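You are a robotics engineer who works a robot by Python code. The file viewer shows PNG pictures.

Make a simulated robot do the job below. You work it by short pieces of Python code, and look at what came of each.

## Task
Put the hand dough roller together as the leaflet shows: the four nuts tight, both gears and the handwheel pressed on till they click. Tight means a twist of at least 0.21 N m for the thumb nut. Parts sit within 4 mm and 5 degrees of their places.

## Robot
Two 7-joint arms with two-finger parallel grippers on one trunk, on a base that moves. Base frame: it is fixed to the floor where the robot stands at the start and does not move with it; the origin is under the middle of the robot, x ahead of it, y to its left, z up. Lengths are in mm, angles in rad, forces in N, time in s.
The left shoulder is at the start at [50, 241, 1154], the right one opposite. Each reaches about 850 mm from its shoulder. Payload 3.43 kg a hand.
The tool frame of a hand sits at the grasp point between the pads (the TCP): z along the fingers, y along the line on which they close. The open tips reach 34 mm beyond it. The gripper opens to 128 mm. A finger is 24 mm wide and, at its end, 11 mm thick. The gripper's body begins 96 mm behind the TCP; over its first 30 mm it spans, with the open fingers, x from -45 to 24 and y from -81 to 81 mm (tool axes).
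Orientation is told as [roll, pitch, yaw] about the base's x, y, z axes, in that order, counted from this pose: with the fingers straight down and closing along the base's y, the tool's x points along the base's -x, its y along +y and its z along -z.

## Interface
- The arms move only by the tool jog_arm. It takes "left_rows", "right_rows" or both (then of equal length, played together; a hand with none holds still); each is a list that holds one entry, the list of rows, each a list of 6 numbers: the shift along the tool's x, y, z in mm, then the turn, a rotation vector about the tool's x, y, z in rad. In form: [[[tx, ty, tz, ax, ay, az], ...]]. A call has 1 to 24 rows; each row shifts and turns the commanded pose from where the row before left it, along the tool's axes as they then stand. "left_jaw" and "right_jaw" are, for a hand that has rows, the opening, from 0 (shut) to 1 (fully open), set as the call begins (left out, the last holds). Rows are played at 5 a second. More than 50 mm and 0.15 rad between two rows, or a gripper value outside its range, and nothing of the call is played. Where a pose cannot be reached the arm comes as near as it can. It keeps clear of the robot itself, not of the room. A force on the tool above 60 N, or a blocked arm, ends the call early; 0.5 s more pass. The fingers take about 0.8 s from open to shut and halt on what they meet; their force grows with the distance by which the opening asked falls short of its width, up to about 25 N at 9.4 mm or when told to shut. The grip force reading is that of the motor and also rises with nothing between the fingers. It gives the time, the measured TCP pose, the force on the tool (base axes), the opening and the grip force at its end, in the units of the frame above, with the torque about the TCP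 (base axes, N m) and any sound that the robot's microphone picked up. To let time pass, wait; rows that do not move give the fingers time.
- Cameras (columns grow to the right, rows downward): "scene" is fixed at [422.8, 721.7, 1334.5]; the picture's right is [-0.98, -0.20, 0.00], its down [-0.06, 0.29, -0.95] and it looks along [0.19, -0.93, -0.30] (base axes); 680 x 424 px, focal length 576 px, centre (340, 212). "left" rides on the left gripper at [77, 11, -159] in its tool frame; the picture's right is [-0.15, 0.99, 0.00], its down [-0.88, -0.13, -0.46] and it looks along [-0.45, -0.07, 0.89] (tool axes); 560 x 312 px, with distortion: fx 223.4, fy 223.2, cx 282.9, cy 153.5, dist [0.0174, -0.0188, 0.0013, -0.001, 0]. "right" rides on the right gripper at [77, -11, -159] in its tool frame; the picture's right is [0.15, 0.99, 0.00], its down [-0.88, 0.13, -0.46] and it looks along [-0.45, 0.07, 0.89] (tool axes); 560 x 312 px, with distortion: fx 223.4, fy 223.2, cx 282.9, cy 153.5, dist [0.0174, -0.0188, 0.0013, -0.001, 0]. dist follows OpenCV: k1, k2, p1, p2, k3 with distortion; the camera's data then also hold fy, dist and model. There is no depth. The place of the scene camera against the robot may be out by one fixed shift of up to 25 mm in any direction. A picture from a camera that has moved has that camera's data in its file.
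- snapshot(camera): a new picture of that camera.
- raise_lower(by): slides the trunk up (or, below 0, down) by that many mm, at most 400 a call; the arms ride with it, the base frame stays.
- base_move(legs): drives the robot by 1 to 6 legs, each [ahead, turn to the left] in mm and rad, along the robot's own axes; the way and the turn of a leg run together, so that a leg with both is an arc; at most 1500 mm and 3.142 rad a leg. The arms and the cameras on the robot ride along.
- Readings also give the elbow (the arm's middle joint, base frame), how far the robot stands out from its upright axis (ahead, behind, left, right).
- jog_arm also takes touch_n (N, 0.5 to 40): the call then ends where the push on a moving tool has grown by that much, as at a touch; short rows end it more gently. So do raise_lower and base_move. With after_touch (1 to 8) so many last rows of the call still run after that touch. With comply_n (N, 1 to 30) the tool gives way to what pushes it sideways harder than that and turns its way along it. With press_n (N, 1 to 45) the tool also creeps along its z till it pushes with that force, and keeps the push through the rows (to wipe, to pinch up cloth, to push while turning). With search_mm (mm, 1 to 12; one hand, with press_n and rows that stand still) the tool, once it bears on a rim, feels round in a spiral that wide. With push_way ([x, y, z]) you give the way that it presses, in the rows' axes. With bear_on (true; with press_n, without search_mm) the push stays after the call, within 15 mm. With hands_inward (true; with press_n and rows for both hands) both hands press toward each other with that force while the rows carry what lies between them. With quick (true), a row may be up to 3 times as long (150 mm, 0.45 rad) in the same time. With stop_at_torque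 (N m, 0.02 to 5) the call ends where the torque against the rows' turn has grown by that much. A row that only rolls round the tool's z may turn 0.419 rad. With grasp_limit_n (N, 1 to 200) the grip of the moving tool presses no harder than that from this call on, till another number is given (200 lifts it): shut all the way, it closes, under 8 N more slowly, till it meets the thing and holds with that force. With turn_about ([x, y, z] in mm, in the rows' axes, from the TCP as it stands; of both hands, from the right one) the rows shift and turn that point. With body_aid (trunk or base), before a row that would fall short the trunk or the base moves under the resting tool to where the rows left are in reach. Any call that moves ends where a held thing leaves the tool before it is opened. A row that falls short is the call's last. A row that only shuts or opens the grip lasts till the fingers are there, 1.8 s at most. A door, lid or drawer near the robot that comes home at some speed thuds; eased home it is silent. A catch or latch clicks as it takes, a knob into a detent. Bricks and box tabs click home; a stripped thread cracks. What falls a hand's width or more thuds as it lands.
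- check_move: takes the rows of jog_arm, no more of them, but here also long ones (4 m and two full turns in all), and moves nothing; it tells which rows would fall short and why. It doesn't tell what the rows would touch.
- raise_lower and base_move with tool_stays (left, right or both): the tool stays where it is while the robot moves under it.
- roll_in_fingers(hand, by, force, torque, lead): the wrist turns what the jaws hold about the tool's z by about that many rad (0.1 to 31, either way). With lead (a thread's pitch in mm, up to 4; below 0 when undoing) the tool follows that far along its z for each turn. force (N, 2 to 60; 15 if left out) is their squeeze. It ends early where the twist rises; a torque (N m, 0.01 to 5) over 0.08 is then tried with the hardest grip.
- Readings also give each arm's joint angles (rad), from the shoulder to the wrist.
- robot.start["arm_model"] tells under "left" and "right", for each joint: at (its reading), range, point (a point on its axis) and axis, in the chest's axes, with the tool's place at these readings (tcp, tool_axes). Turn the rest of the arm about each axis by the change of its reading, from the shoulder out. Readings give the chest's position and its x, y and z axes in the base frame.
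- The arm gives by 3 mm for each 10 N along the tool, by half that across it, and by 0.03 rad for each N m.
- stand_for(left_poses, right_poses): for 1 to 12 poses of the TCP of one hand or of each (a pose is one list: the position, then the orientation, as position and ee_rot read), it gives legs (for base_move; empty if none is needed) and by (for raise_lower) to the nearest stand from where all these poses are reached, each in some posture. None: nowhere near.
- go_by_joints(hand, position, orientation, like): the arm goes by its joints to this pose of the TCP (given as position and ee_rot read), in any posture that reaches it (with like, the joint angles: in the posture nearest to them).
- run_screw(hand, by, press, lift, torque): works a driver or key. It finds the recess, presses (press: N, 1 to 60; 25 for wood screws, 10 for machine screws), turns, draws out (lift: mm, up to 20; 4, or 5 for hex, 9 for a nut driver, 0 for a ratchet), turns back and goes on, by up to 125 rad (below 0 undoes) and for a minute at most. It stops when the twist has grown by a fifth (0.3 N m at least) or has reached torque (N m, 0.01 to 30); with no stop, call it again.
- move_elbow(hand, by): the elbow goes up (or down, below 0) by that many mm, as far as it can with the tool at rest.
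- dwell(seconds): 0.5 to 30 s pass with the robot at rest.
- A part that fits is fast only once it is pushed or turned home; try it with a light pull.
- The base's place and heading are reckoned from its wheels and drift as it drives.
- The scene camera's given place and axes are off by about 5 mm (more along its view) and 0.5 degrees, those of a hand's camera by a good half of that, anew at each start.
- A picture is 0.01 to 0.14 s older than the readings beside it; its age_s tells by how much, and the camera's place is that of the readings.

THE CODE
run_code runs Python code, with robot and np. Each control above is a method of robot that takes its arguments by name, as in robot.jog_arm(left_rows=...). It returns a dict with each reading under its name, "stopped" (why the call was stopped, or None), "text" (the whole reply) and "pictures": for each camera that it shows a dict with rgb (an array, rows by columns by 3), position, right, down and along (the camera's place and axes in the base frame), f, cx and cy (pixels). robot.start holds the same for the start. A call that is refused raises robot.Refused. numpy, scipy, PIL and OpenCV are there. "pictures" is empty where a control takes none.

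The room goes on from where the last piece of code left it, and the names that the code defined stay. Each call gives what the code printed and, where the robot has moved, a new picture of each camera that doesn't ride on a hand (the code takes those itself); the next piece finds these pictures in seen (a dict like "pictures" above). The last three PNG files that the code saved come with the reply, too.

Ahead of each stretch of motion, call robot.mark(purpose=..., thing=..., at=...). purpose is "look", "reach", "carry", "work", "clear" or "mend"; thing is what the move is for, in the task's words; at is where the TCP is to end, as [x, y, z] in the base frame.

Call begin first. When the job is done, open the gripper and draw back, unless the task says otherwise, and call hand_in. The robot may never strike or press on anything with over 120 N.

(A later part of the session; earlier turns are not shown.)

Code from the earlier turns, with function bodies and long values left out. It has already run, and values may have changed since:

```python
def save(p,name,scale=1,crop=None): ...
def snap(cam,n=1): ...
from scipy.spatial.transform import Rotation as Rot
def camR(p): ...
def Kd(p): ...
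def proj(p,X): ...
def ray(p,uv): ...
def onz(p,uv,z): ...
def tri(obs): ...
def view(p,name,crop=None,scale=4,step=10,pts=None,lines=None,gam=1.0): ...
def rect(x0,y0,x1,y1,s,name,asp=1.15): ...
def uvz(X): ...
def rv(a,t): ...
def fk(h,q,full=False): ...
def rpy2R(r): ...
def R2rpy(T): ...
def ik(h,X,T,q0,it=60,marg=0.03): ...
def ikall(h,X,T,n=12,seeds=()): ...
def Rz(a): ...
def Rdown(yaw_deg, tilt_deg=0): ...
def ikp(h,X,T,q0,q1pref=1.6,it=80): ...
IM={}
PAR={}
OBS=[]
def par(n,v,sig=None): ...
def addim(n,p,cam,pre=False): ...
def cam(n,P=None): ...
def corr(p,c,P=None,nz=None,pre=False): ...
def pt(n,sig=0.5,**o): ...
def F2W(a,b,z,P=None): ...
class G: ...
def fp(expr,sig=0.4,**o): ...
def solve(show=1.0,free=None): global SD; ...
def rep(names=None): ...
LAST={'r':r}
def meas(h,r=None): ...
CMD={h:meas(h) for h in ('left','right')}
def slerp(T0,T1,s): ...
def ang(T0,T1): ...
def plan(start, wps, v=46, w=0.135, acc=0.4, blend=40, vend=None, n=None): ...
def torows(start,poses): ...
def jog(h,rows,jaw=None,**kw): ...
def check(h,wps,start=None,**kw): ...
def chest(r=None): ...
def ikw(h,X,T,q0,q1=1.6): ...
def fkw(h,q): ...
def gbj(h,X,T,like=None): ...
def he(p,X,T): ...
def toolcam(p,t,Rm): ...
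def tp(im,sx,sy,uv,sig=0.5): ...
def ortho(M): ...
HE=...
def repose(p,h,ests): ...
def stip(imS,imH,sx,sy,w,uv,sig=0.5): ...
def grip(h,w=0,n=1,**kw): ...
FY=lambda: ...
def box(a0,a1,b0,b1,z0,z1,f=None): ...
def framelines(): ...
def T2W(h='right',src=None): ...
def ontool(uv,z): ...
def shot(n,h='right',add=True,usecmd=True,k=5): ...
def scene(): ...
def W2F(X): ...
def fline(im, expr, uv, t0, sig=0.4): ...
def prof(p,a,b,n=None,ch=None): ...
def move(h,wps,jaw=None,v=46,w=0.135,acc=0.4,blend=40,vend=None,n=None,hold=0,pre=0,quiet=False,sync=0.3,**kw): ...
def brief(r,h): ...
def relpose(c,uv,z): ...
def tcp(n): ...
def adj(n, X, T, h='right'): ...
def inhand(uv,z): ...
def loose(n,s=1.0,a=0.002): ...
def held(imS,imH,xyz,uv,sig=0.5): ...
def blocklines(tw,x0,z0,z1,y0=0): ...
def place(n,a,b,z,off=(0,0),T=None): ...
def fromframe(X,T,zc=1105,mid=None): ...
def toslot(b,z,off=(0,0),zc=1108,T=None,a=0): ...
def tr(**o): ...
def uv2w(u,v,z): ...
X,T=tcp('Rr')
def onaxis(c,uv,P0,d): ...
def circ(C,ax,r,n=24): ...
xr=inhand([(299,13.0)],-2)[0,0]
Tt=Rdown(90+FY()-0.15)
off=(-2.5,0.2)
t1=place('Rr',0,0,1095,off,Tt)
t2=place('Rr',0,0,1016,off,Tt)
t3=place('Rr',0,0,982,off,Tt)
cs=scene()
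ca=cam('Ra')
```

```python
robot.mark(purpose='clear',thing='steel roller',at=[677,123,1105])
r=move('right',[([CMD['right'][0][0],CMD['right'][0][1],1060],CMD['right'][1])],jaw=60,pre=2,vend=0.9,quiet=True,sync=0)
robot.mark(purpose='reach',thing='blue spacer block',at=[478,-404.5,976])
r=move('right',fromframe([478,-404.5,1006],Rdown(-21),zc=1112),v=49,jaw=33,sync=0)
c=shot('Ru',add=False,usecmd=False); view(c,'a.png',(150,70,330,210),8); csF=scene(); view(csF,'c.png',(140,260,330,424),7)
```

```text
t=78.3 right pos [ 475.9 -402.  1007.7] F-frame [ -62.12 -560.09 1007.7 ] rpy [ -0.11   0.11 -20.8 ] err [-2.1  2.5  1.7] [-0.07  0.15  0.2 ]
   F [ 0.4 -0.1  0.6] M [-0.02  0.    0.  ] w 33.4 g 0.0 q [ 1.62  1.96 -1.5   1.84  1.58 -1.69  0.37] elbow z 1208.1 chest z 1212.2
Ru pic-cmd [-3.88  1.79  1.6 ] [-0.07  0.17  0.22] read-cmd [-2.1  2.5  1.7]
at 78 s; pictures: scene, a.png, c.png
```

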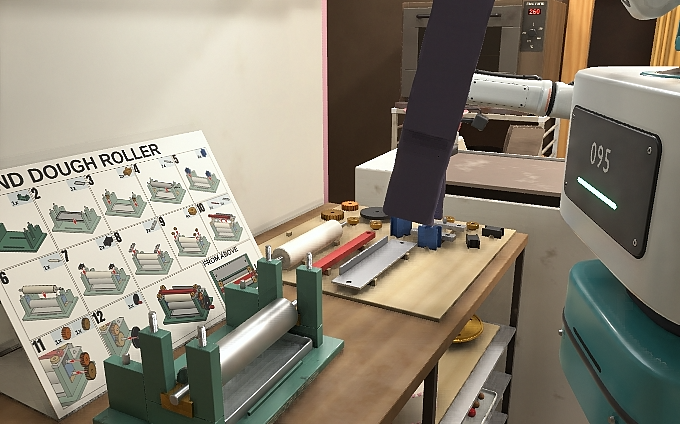

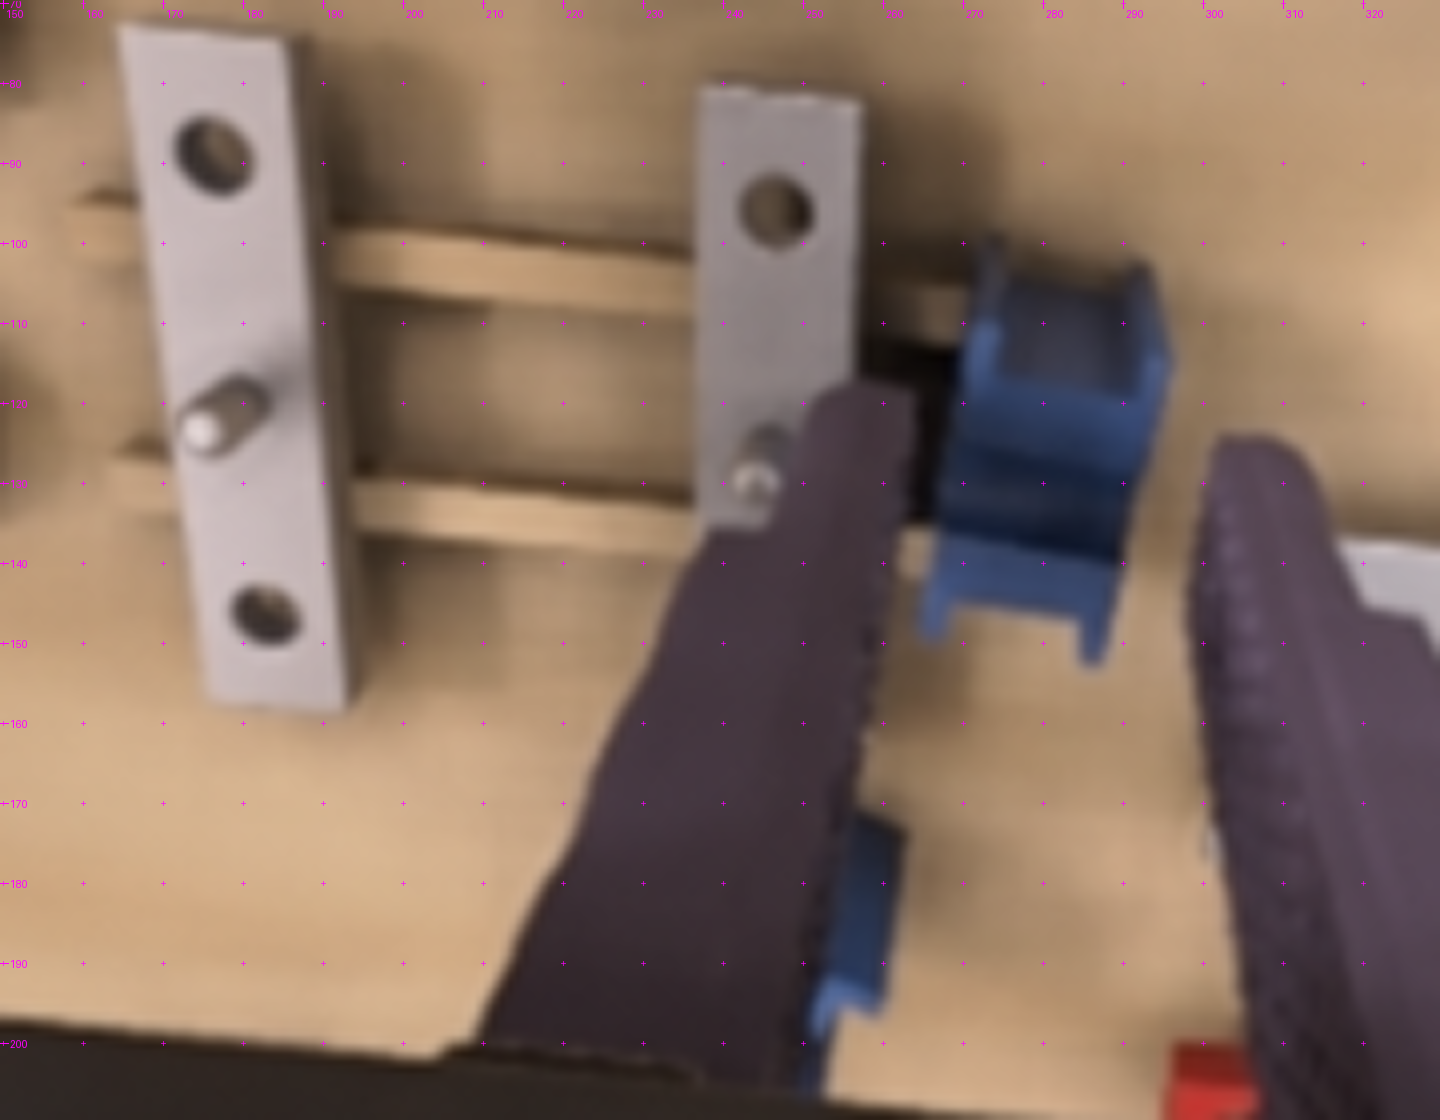

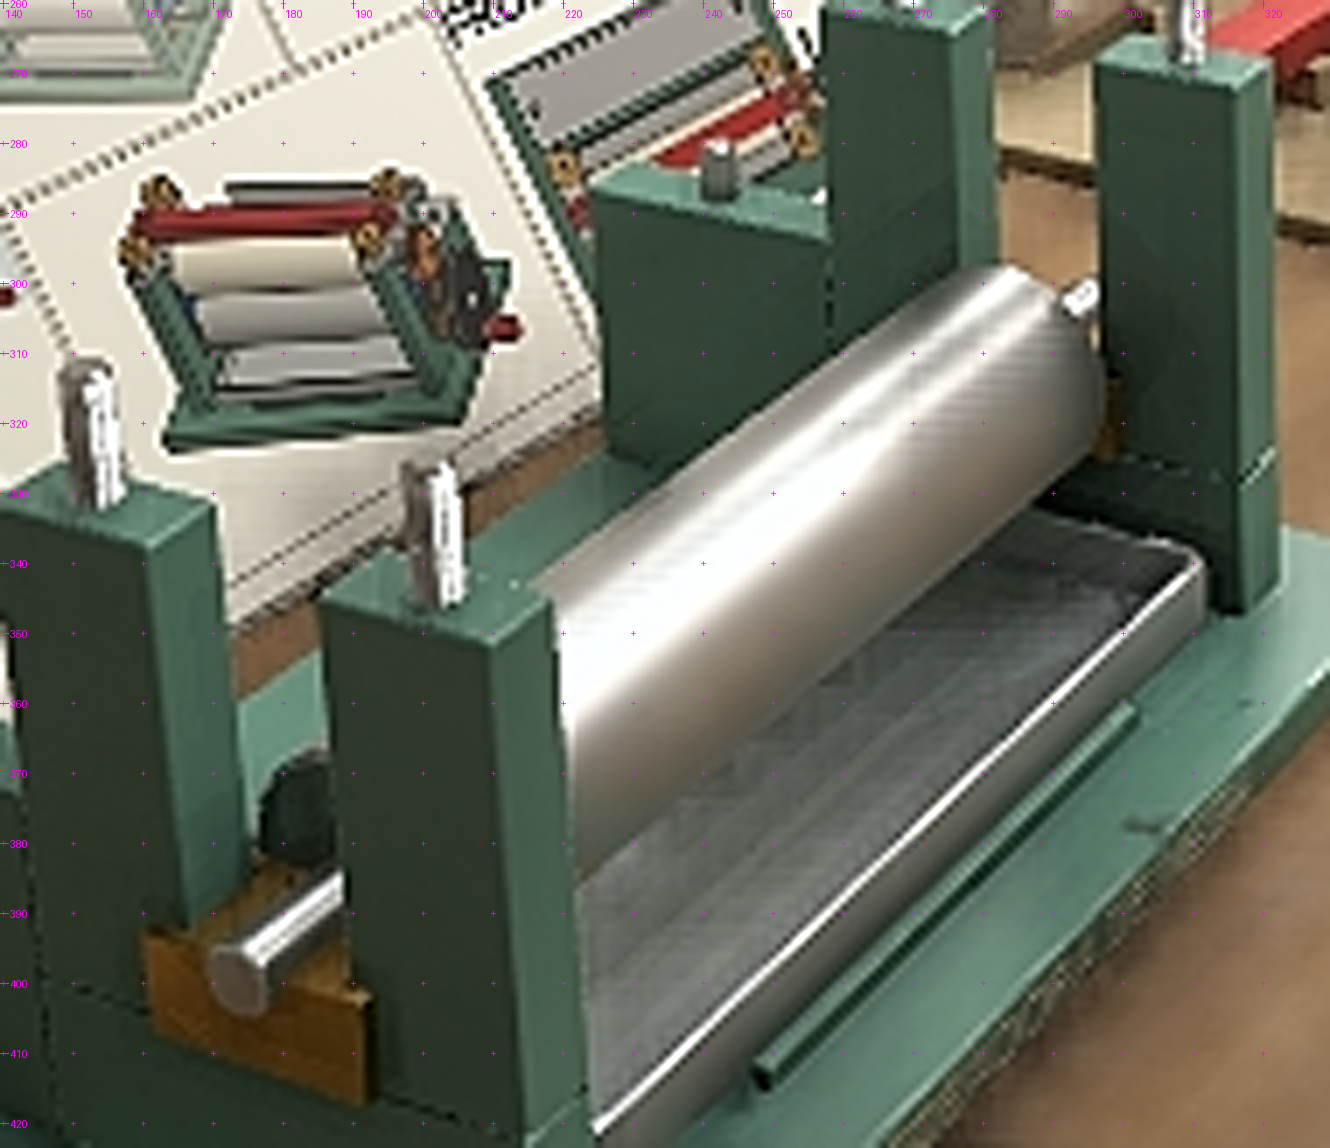

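```python
def shot(n,h='right',add=False,wc=0.25,k=5,sig=0.8):
    p=snap(h,k); Xa,Ta=repose(p,h,[meas(h)])['tcp']; X0,T0=CMD[h]
    if np.linalg.norm(Xa-X0)>2.5: wp=0.05
    else: wp=wc
    X=Xa+wp*(X0-Xa); T=slerp(Ta,T0,wc); t,Rm=HE[h]
    q=dict(p); q['position']=X+T@t; q['right'],q['down'],q['along']=Rm@T.T; q['tcp']=(X,T); IM[n]=(q,h,False)
    print(n,'est-cmd',Xa-X0,np.degrees(Rot.from_matrix(Ta@T0.T).as_rotvec()))
    if np.linalg.norm(np.array(LAST['r'][h+'_contact_force'])[:2])<4 and LAST['r'][h+'_contact_force'][2]<3: CMD[h]=(X.copy(),T.copy())
    if add: par('n_'+n,np.zeros(6),[sig]*3+[0.0015]*3)
    return cam(n)
CMD['right']=tuple(a.copy() for a in IM['Ru'][0]['tcp'])
par('n_Ru',np.zeros(6),[0.8]*3+[0.0015]*3)
pt('cap1n',0.3,Ru=(246.7,96)); pt('cap2n',0.3,Ru=(176.4,89.1)); pt('cap2f',0.3,Ru=(182.8,146.6))
solve(show=1.5); rep(['cap1n','cap1f','cap2n','cap2f']); print(PAR['n_Ru'])
def blk(n,uv,z):
    Q=onz(cam(n),uv,z); d=Q[2]+Q[3]-Q[0]-Q[1]; a=np.degrees(np.arctan2(d[1],d[0])); X,T=tcp(n)
    print('block',Q.mean(0),'angle',round(a,2),'len',np.linalg.norm(d)/2,'w',np.linalg.norm(Q[0]-Q[1]),np.linalg.norm(Q[2]-Q[3]),'rel',(Q.mean(0)-X)@T); return Q.mean(0),a
m,a=blk('Ru',[(272.7,109.8),(294,113.3),(286,153),(266.2,150.3)],962.3)
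r=move('right',[adj('Ru',[m[0],m[1],976.5],Rdown(a))],v=15,sync=0); r=grip('right',0)
c=shot('Rv'); view(c,'a.png',(245,90,315,170),11)
```

```text
rms 0.2893792163453306
cap1n [ 442.21 -430.48  937.6 ] +- [0.66 0.69 1.1 ]
cap1f [ 502.61 -451.11  937.94] +- [0.96 1.23 1.65]
cap2n [ 420.19 -496.92  937.71] +- [0.7  1.07 1.3 ]
cap2f [ 480.92 -517.72  937.39] +- [0.79 1.16 1.31]
[ 0.51  0.1   0.07 -0.   -0.    0.  ]
block [ 478.95 -404.5   962.3 ] angle -22.74 len 42.90930316968595 w 20.32165966274764 20.528805600950598 rel [-4.1  -0.79 45.42]
t=79.6 right pos [ 479.9 -403.8  974.8] F-frame [ -57.6  -560.89  974.8 ] rpy [  0.11   0.17 -22.86] err [ 1.46  0.8  -1.63] [ 0.17  0.11 -0.11]
   F [-0.1 -0.1  0.7] M [ 0.03  0.02 -0.02] w 33.4 g 0.1 q [ 1.58  1.96 -1.58  1.83  1.57 -1.57  0.4 ] elbow z 1211.6 chest z 1212.1
t=80.4 right pos [ 479.7 -403.7  974.7] F-frame [ -57.82 -560.84  974.7 ] rpy [  0.11   0.17 -22.86] err [ 1.26  0.9  -1.73] [ 0.17  0.11 -0.11]
   F [ 1.   0.3 -0.4] M [0.01 0.03 0.  ] w 23.3 g 24.9 q [ 1.58  1.96 -1.58  1.83  1.57 -1.57  0.4 ] elbow z 1211.6 chest z 1212.1
Rv est-cmd [ 0.75  0.96 -1.82] [ 0.09  0.12 -0.06]
at 80 s; pictures: scene, a.png
```

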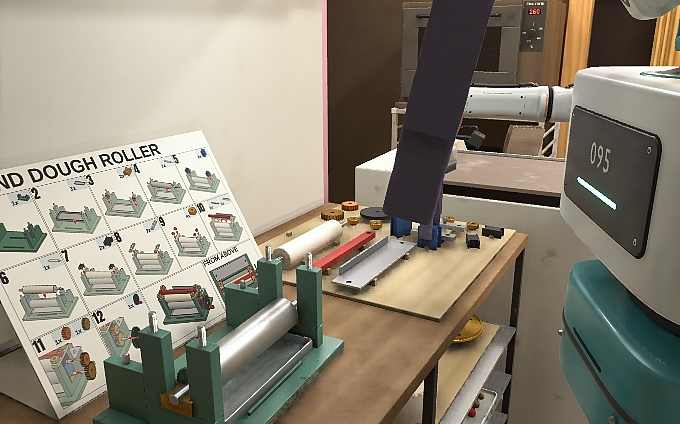

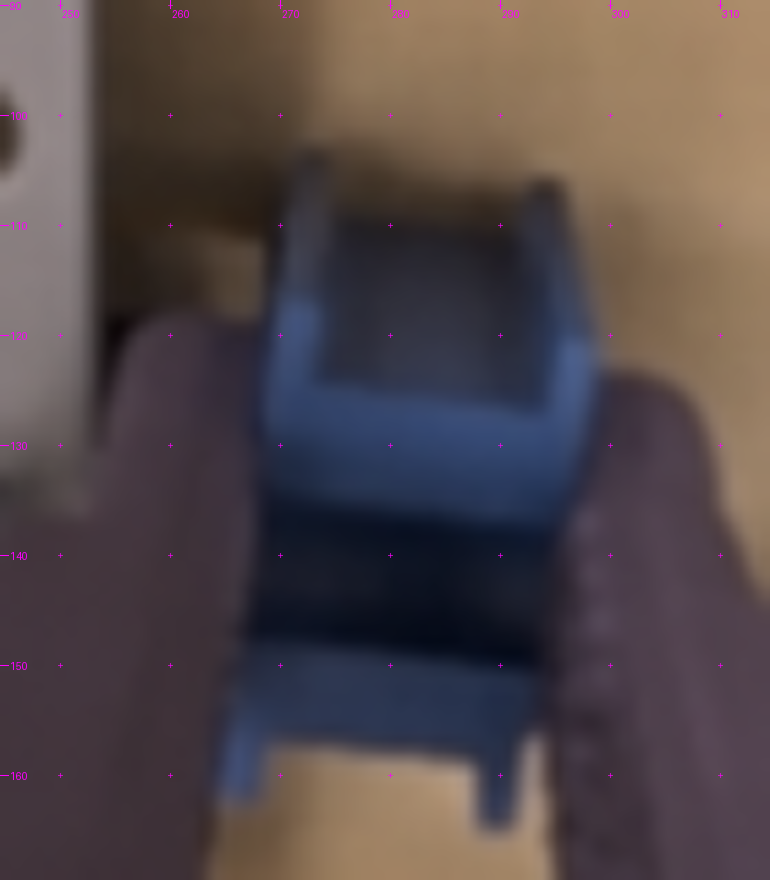

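```python
Q=inhand([(271.7,116.7),(296.8,120),(289.6,165.3),(266,162.7)],12.6); off=Q.mean(0)[:2]
Q=inhand([(273,103.3),(294.2,105.7)],57.6)
g=G(PAR)
robot.mark(purpose='carry',thing='blue spacer block',at=F2W(0,g['W'],1028).tolist())
r=move('right',toslot(g['W'],1099,off,zc=1128),v=49,sync=0)
c=shot('Rw',add=True,sig=1.0); cs=scene()
view(c,'b.png',(230,60,330,200),9); view(cs,'c.png',(130,270,230,370),11)
```

```text
in hand [[21.6, -10.4, 12.6], [21.7, 10.0, 12.6], [-20.9, 10.7, 12.6], [-21.1, -10.4, 12.6]] mean [ 0.34 -0.05 12.6 ]
in hand [[20.6, -10.7, 57.6], [21.1, 10.3, 57.6]] mean [20.82 -0.21 57.6 ]
t=84.5 right pos [ 711.7  228.9 1101. ] F-frame [   5.71  109.96 1101.  ] rpy [ -0.06  -0.11 -15.18] err [ 5.16 -1.52  2.  ] [-0.08 -0.1  -0.45]
   F [ 0.1  0.3 -0.9] M [-0.01  0.   -0.06] w 23.3 g 25.1 q [ 1.79 -0.04 -1.51  0.83  1.7  -1.75  1.28] elbow z 1280.6 chest z 1211.8
Rw est-cmd [ 4.63 -1.74  1.33] [-0.13 -0.1  -0.44]
at 84 s; pictures: scene, b.png, c.png
```

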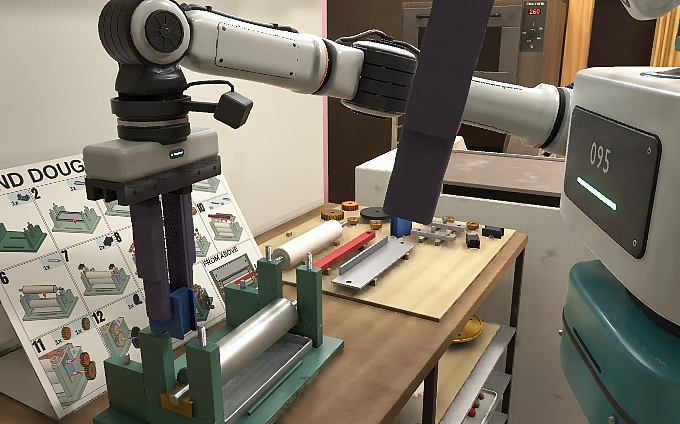

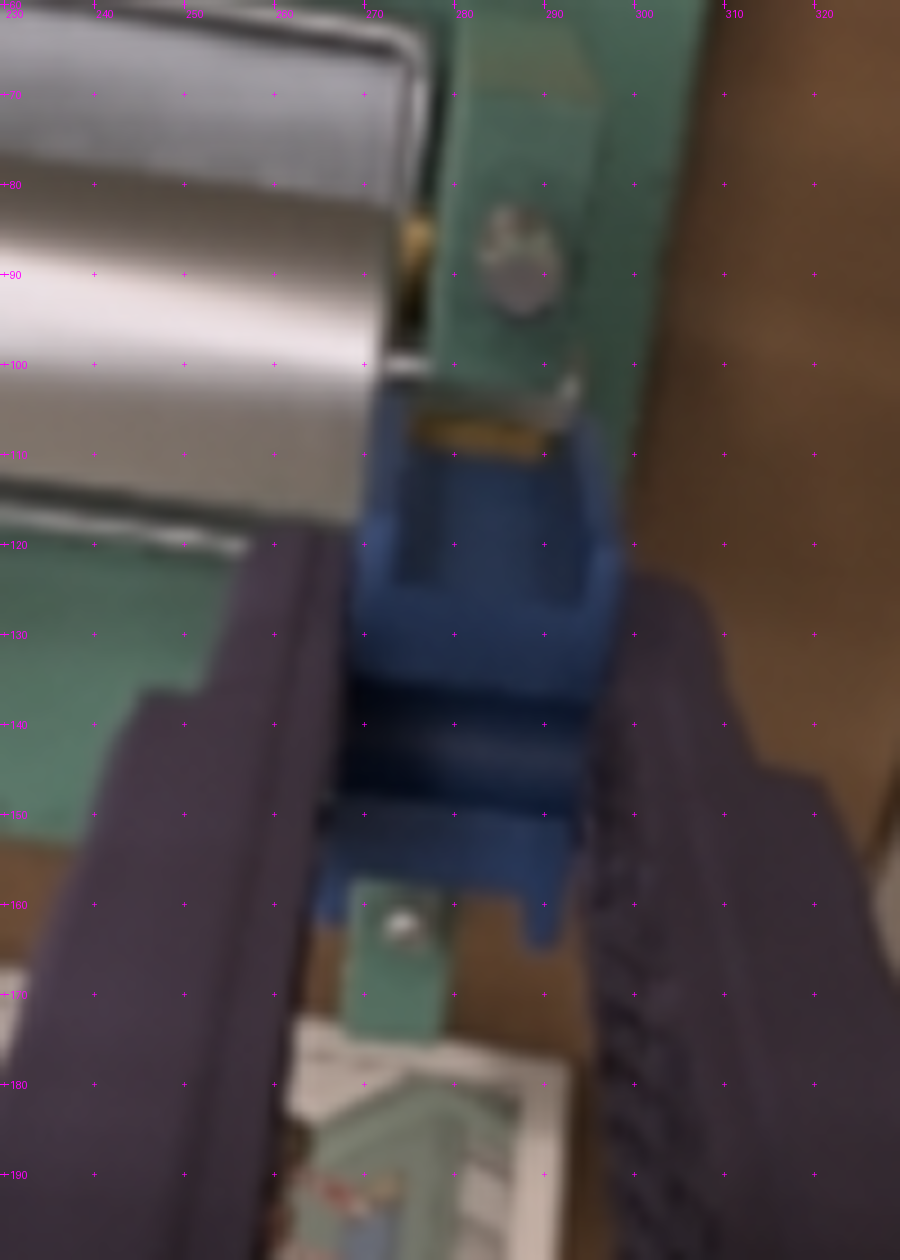

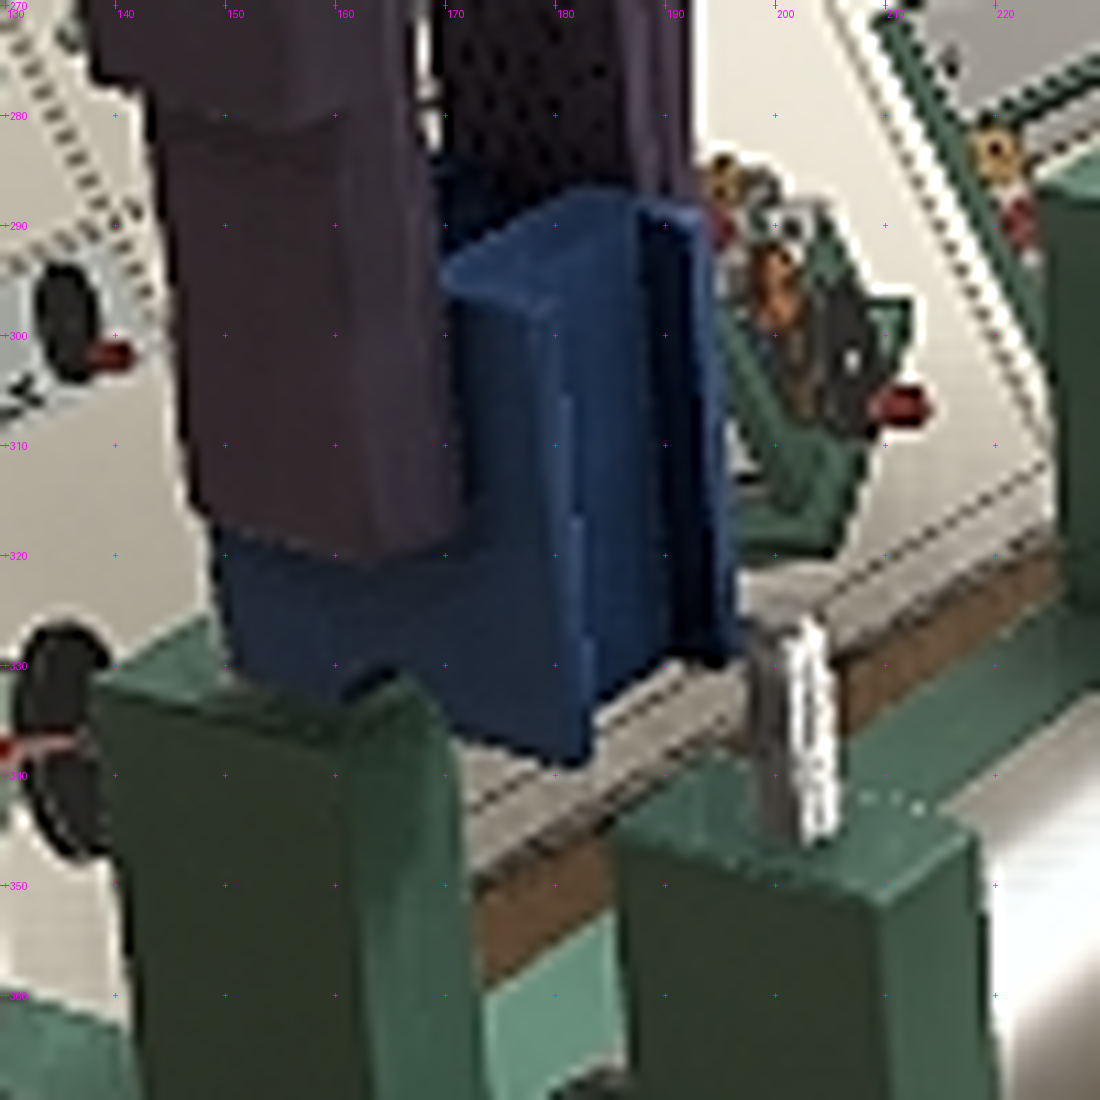

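```python
def shot(n,h='right',add=False,k=5,sig=0.8):
    p=snap(h,k); Xa,Ta=repose(p,h,[meas(h)])['tcp']; X0,T0=CMD[h]
    wp=0.05 if np.linalg.norm(Xa-X0)>2.5 else 0.2
    X=Xa+wp*(X0-Xa); T=slerp(Ta,T0,0.1); t,Rm=HE[h]
    q=dict(p); q['position']=X+T@t; q['right'],q['down'],q['along']=Rm@T.T; q['tcp']=(X,T); IM[n]=(q,h,False)
    print(n,'est-cmd',Xa-X0,np.degrees(Rot.from_matrix(Ta@T0.T).as_rotvec()))
    F=np.array(LAST['r'][h+'_contact_force'])
    if np.linalg.norm(F[:2])<4 and F[2]<3: CMD[h]=(X.copy(),T0)
    if add: par('n_'+n,np.zeros(6),[sig]*3+[0.0015]*3)
    return cam(n)
fp('-P,W-T,zp',0.5,Rw=(280.8,69)); fp('-P,W+T,zp',0.5,Rw=(296.2,71.2)); fp('-sa,W,zst',0.4,Rw=(287.7,90.3)); fp('aR,W-T,zrw',0.5,Rw=(267.3,174.6)); fp('aR,W+T,zrw',0.5,Rw=(278,175.8)); fp('ap,W,zpin',0.6,Rw=(274.4,163))
held('S','Rw',(off[0]+21.3,10.1,12.6),(179.3,297.3),0.6); held('S','Rw',(off[0]+21,10.3,57.6),(182.3,339.2),0.6); held('S','Rw',(off[0]+21.3,-11.6,12.6),(193.5,288.3),0.7)
solve(show=1.2); X,T=tcp('Rw'); print(W2F(X),np.degrees(R2rpy(T)),PAR['n_Rw'])
g=G(PAR)
t1=place('Rw',0,g['W'],1097,off); t2=place('Rw',0,g['W'],1022,off)
r=move('right',[(*t1,1),t2],v=5.5,acc=0.5,touch_n=8)
cs=scene(); view(cs,'c.png',(130,310,230,424),9)
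```

```text
res L0 trayNL [-0.26  1.38]
rms 0.29089732036951005
[   5.38  109.47 1100.41] [ -0.07  -0.07 -15.06] [ 0.26 -0.24  0.15  0.    0.    0.  ]
t=88.5 right pos [ 704.7  231.2 1030.3] F-frame [  -1.6  110.4 1030.3] rpy [ -0.17  -0.11 -14.78] err [-1.54  0.53  0.  ] [-0.18 -0.05 -0.05]
   F [1.2 0.  1.1] M [ 0.03 -0.02 -0.01] w 23.3 g 24.8 q [ 1.67  0.   -1.57  0.95  1.65 -1.63  1.33] elbow z 1245.5 chest z 1213.4
   >> stopped in row 17 (right hand): the force on the tool changed by as much as was asked; the commanded pose now lies on the row's line, as far along as the tool got
at 88 s; pictures: scene, c.png
```

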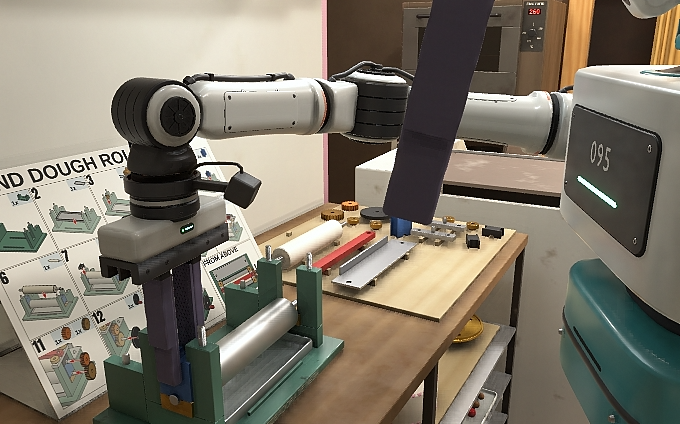

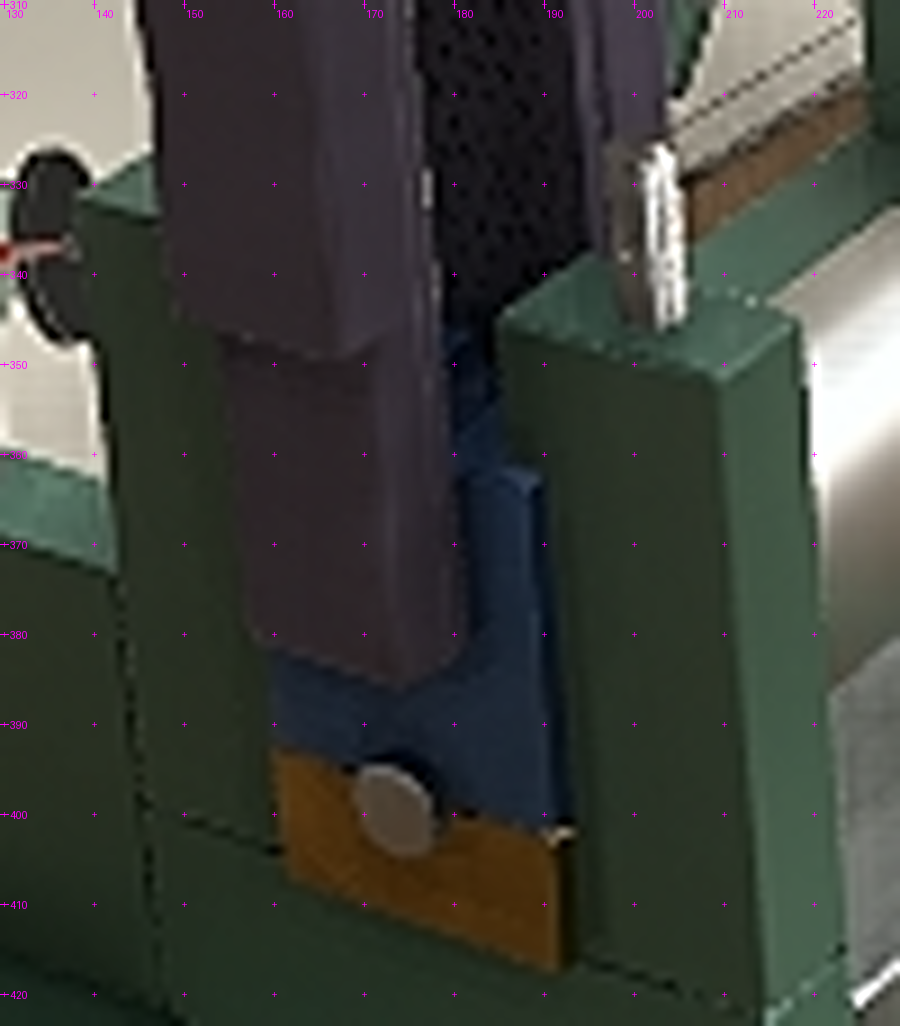

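```python
def release(thing,jaw,z,pre=2):
    X,T=CMD['right']; robot.mark(purpose='clear',thing=thing,at=[float(X[0]),float(X[1]),z])
    return move('right',[([X[0],X[1],z],T)],jaw=jaw,pre=pre,vend=0.9,quiet=True,sync=0)
release('blue spacer block',33,1080)
robot.mark(purpose='reach',thing='second blue spacer block',at=[542,-467,975])
r=move('right',fromframe([542,-467,1008],Rdown(47),zc=1108),v=49,sync=0)
c=shot('Rx'); view(c,'a.png',(235,85,325,175),10); view(c,'b.png',None,3,step=20)
```

```text
t=94.5 right pos [ 541.8 -467.4 1005. ] F-frame [  18.46 -606.66 1005.  ] rpy [-0.06  0.06 46.87] err [-0.2 -0.4 -3. ] [-0.08 -0.   -0.13]
   F [0.3 0.6 0. ] M [0.   0.01 0.04] w 33.5 g 0.1 q [ 1.49  1.72 -1.41  1.4   1.57 -1.65 -1.02] elbow z 1215.7 chest z 1211.4
Rx est-cmd [-0.64 -1.75 -2.68] [-0.13  0.04 -0.17]
at 95 s; pictures: scene, a.png, b.png
```

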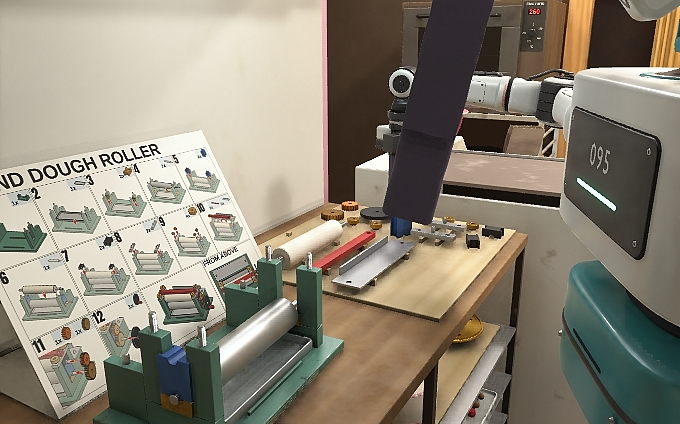

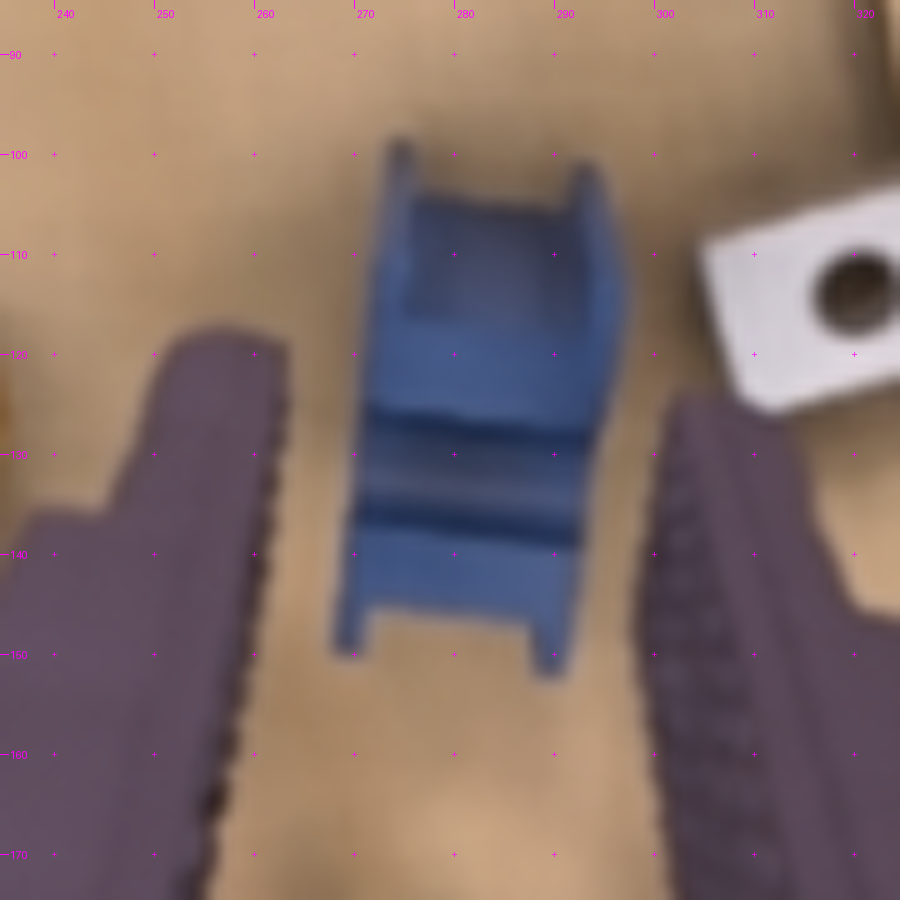

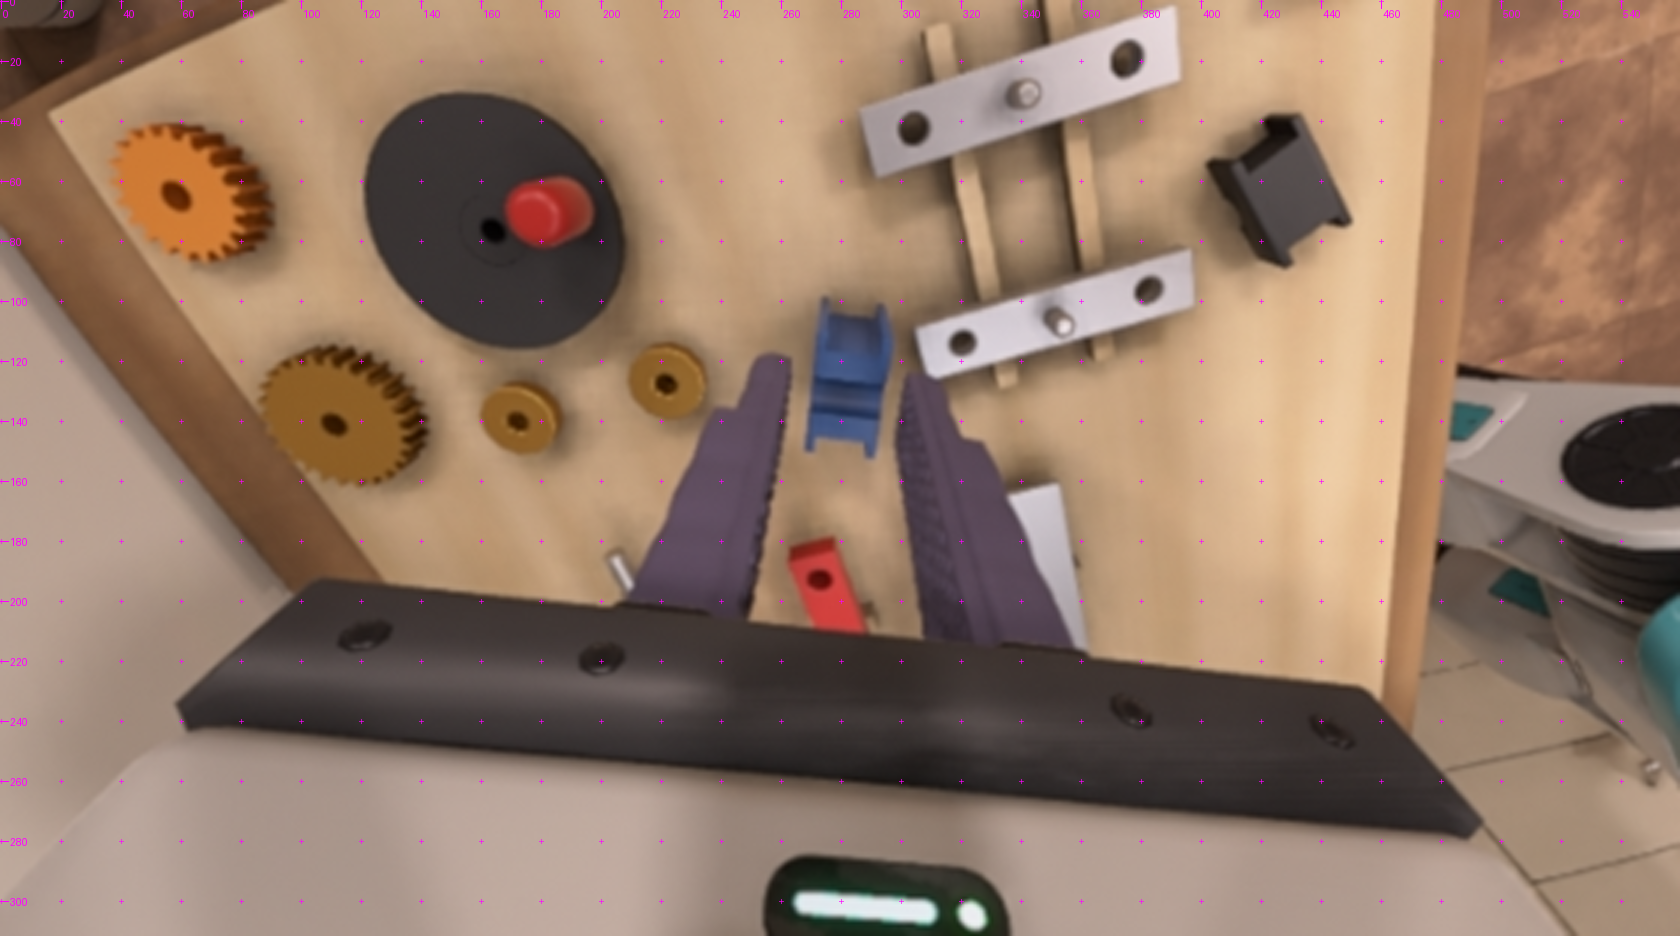

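```python
par('n_Rx',np.zeros(6),[0.8]*3+[0.0015]*3)
for n,uv in dict(orange=(58.3,65.2),brown=(111,141),wheel=(163.9,76.3),nut3=(172.3,140),nut4=(221.5,127.4),cap1f=(320.3,113.8),cap1n=(382.5,96),cap2f=(304.2,42.3),cap2n=(375.2,19),redHR=(272.8,192.6)).items(): pt(n,0.4,Rx=uv)
solve(show=1.2); rep(['orange','brown','wheel','nut1','nut2','nut3','nut4','cap1n','cap1f','cap2n','cap2f','fx','fy','zp']); print(PAR['n_Rx'])
c=cam('Rx'); Q=np.vstack([onz(c,[(274.7,98.3),(293,100.7)],917.3),onz(c,[(289.6,152.7),(269.4,150.3)],963)]); d=Q[2]+Q[3]-Q[0]-Q[1]; a=np.degrees(np.arctan2(d[1],d[0])); m=Q.mean(0); print(m,a,np.linalg.norm(d)/2)
r=move('right',[adj('Rx',[m[0],m[1],976],Rdown(a))],v=15,sync=0,quiet=True); r=grip('right',0)
c=shot('Ry'); view(c,'a.png',(245,90,315,170),11)
g=G(PAR)
robot.mark(purpose='carry',thing='second blue spacer block',at=F2W(0,-g['W'],1030).tolist())
r=move('right',toslot(-g['W'],1100,(0,0),zc=1128),v=49,sync=0)
c=shot('Rz',add=True,sig=1.0); cs=scene()
view(c,'b.png',(230,60,330,200),9); view(cs,'c.png',(245,200,335,290),12)
```

```text
res L0 trayNL [-0.26  1.44]
rms 0.28717077702944926
orange [ 685.84 -638.95  931.44] +- [0.94 1.01 1.14]
brown [ 713.29 -558.9   930.78] +- [0.87 0.82 1.04]
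wheel [ 608.37 -571.2   935.41] +- [0.72 0.76 0.98]
nut1 [ 390.21 -535.01  931.5 ] +- [0.9  1.29 1.32]
nut2 [ 443.22 -568.33  930.4 ] +- [1.03 1.59 1.48]
nut3 [ 656.14 -519.67  931.16] +- [0.76 0.72 0.98]
nut4 [ 600.66 -498.94  931.15] +- [0.67 0.67 0.94]
cap1n [ 442.22 -430.69  937.18] +- [0.53 0.52 0.83]
cap1f [ 503.05 -451.33  937.34] +- [0.59 0.6  0.95]
cap2n [ 420.08 -497.13  937.44] +- [0.58 0.63 0.88]
cap2f [ 480.76 -517.62  937.39] +- [0.59 0.63 0.88]
fx [678.18] +- [0.36]
fy [124.03] +- [0.35]
zp [1034.82] +- [0.53]
[ 0.2   0.17 -0.04  0.    0.   -0.  ]
[ 542.35 -466.    940.15] 48.19637258946148 61.93163614073293
t=96.7 right pos [ 544.1 -465.9  976.6] F-frame [  20.41 -604.63  976.6 ] rpy [-0.11  0.   48.53] err [1.95 0.27 0.56] [-0.18 -0.05  0.14]
   F [ 0.5  0.2 -0.1] M [0.03 0.   0.02] w 23.7 g 25.5 q [ 1.44  1.72 -1.46  1.42  1.59 -1.55 -1.03] elbow z 1215.2 chest z 1211.4
Ry est-cmd [1.31 0.32 0.77] [-0.23 -0.09  0.12]
t=100.2 right pos [ 649.9   17.8 1098.9] F-frame [  -0.32 -109.93 1098.9 ] rpy [  0.17  -0.06 -14.5 ] err [-0.27  0.22 -1.1 ] [ 0.15 -0.1   0.24]
   F [-0.3  0.5 -0.7] M [-0.03 -0.02  0.03] w 23.7 g 25.4 q [ 1.81  0.71 -1.5   1.68  1.78 -1.77  1.37] elbow z 1270.6 chest z 1212.0
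Rz est-cmd [-1.29  0.04 -1.13] [ 0.06 -0.03  0.2 ]
at 100 s; pictures: scene, a.png, b.png, c.png
```

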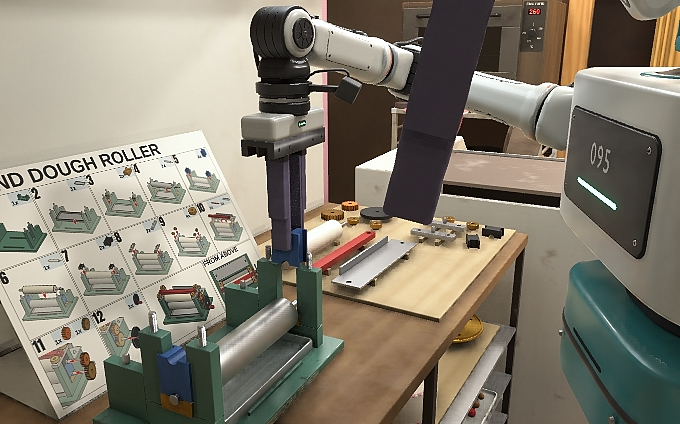

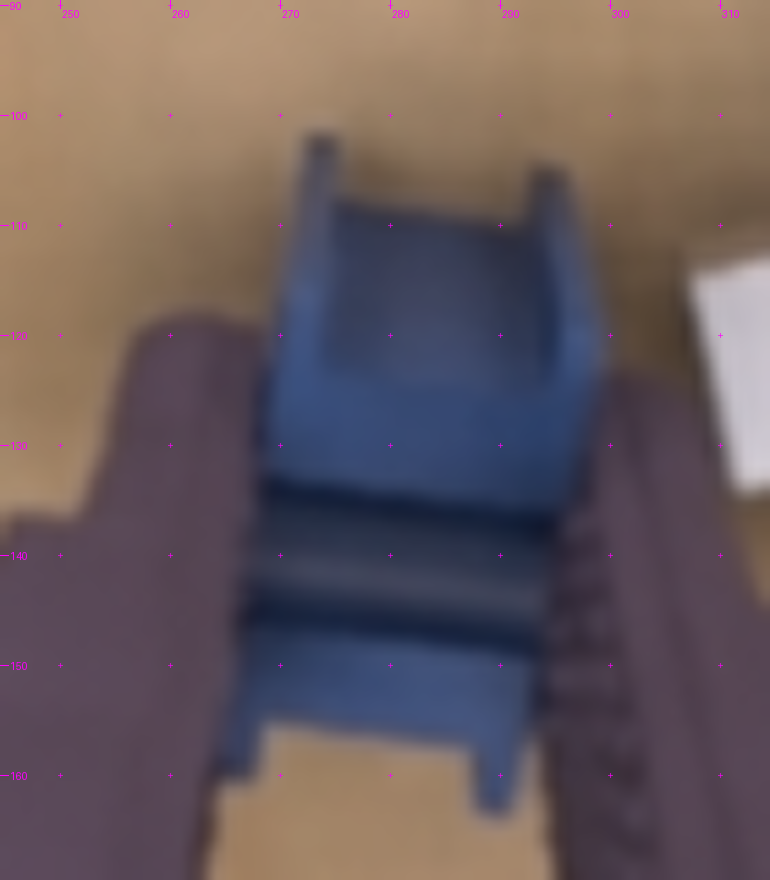

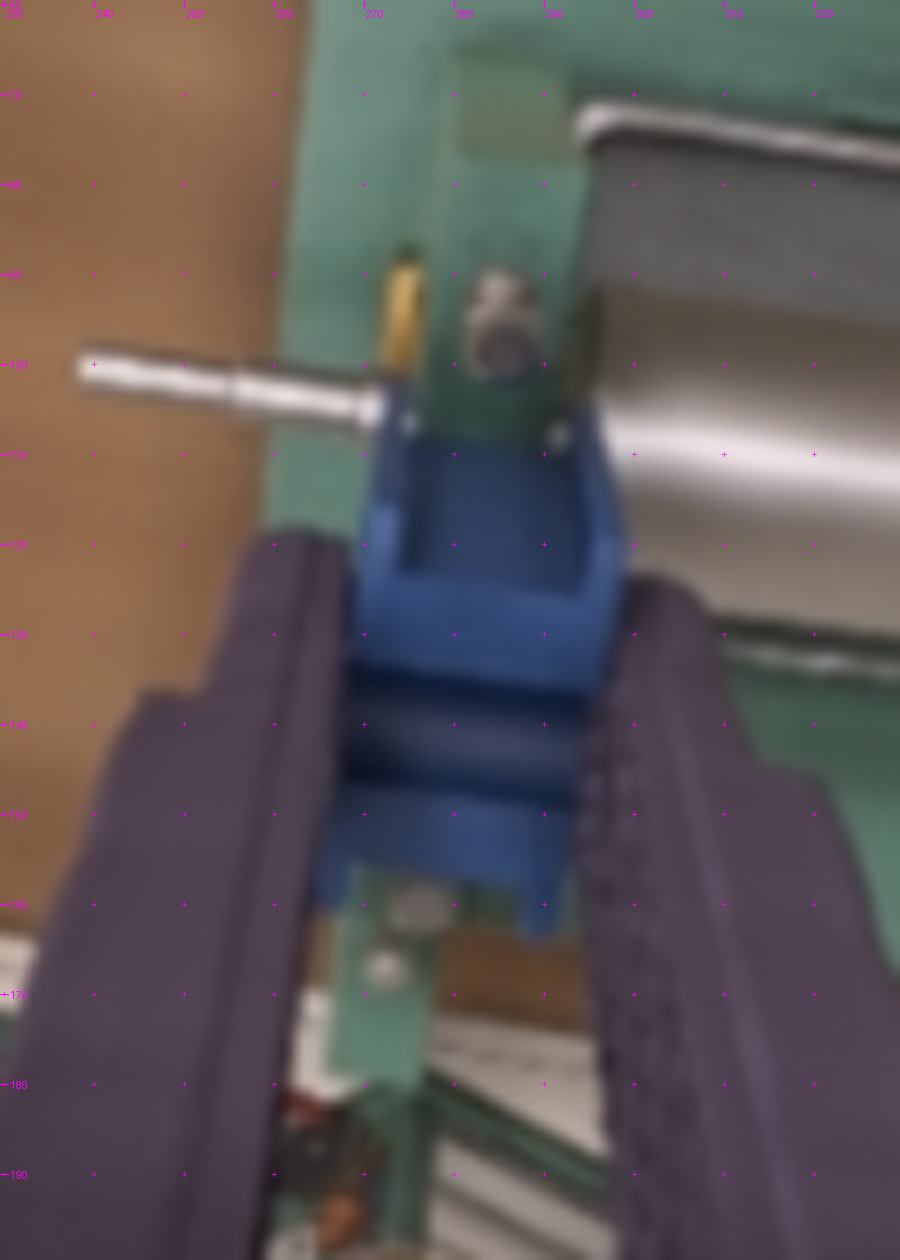

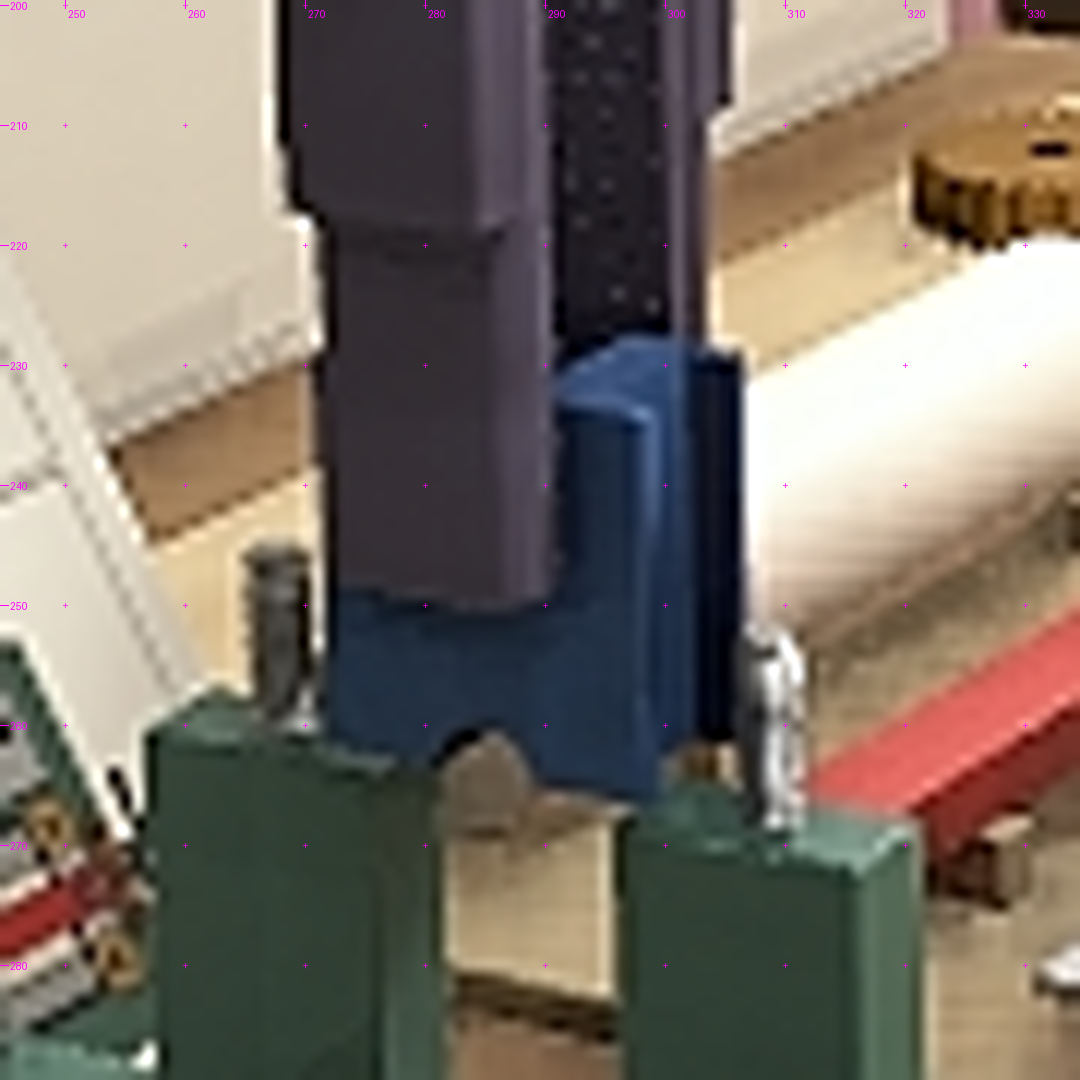

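```python
Q=inhand([(272,115.3),(297,118.7),(289.5,164),(265.8,161)],13.3); off=Q.mean(0)[:2]; inhand([(273.7,101.6),(294.5,104.5)],59.3)
fp('-P,-W-T,zp',0.5,Rz=(279.5,75.3)); fp('-P,-W+T,zp',0.5,Rz=(295,77.5)); fp('-sa,-W,zst',0.4,Rz=(286,98)); fp('sa,-W,zst',0.5,Rz=(276.3,160.3)); fp('aR,-W-T,zrw',0.5,Rz=(265.8,178.7)); fp('aR,-W+T,zrw',0.5,Rz=(276.3,180)); fp('ap,-W,zpin',0.6,Rz=(272.4,167.3))
held('S','Rz',(off[0]+21.3,11.6,13.3),(298.3,234.3),0.6); held('S','Rz',(off[0]+21,11,59.3),(298.7,266.5),0.6)
solve(show=1.5); X,T=tcp('Rz'); print(W2F(X),np.degrees(R2rpy(T)),PAR['n_Rz'])
print('lower shaft tip, ring, shoulder',W2F(onz(cam('Rz'),[(238.2,100.2),(255.3,102.5),(269.5,104.5)],971)))
g=G(PAR)
t1=place('Rz',0,-g['W'],1097,off); t2=place('Rz',0,-g['W'],1023,off)
r=move('right',[(*t1,1),t2],v=5.5,acc=0.5,touch_n=8)
cs=scene(); view(cs,'c.png',(245,245,335,335),10)
```

```text
in hand [[22.6, -10.3, 13.3], [22.5, 9.9, 13.3], [-19.9, 10.4, 13.3], [-19.7, -10.9, 13.3]] mean [ 1.39 -0.21 13.3 ]
in hand [[21.9, -10.2, 59.3], [21.9, 10.5, 59.3]] mean [21.9   0.14 59.3 ]
rms 0.29127060085611794
[  -0.7  -110.02 1098.44] [  0.07  -0.01 -14.56] [ 0.37  0.19 -0.66  0.   -0.   -0.  ]
lower shaft tip, ring, shoulder [[  -0.53 -165.22  971.  ]
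 [  -0.65 -143.32  971.  ]
 [  -0.63 -124.92  971.  ]]
t=104.2 right pos [ 651.3   19.3 1030.3] F-frame [   0.65 -108.12 1030.3 ] rpy [  0.06  -0.06 -14.5 ] err [0.1  2.08 0.  ] [ 0.1  -0.1   0.42]
   F [-0.1 -0.3  0.7] M [0.   0.02 0.03] w 23.7 g 24.6 q [ 1.69  0.74 -1.55  1.74  1.67 -1.66  1.38] elbow z 1238.9 chest z 1210.5
   >> stopped in row 16 (right hand): the force on the tool changed by as much as was asked; the commanded pose now lies on the row's line, as far along as the tool got
at 104 s; pictures: scene, c.png
```

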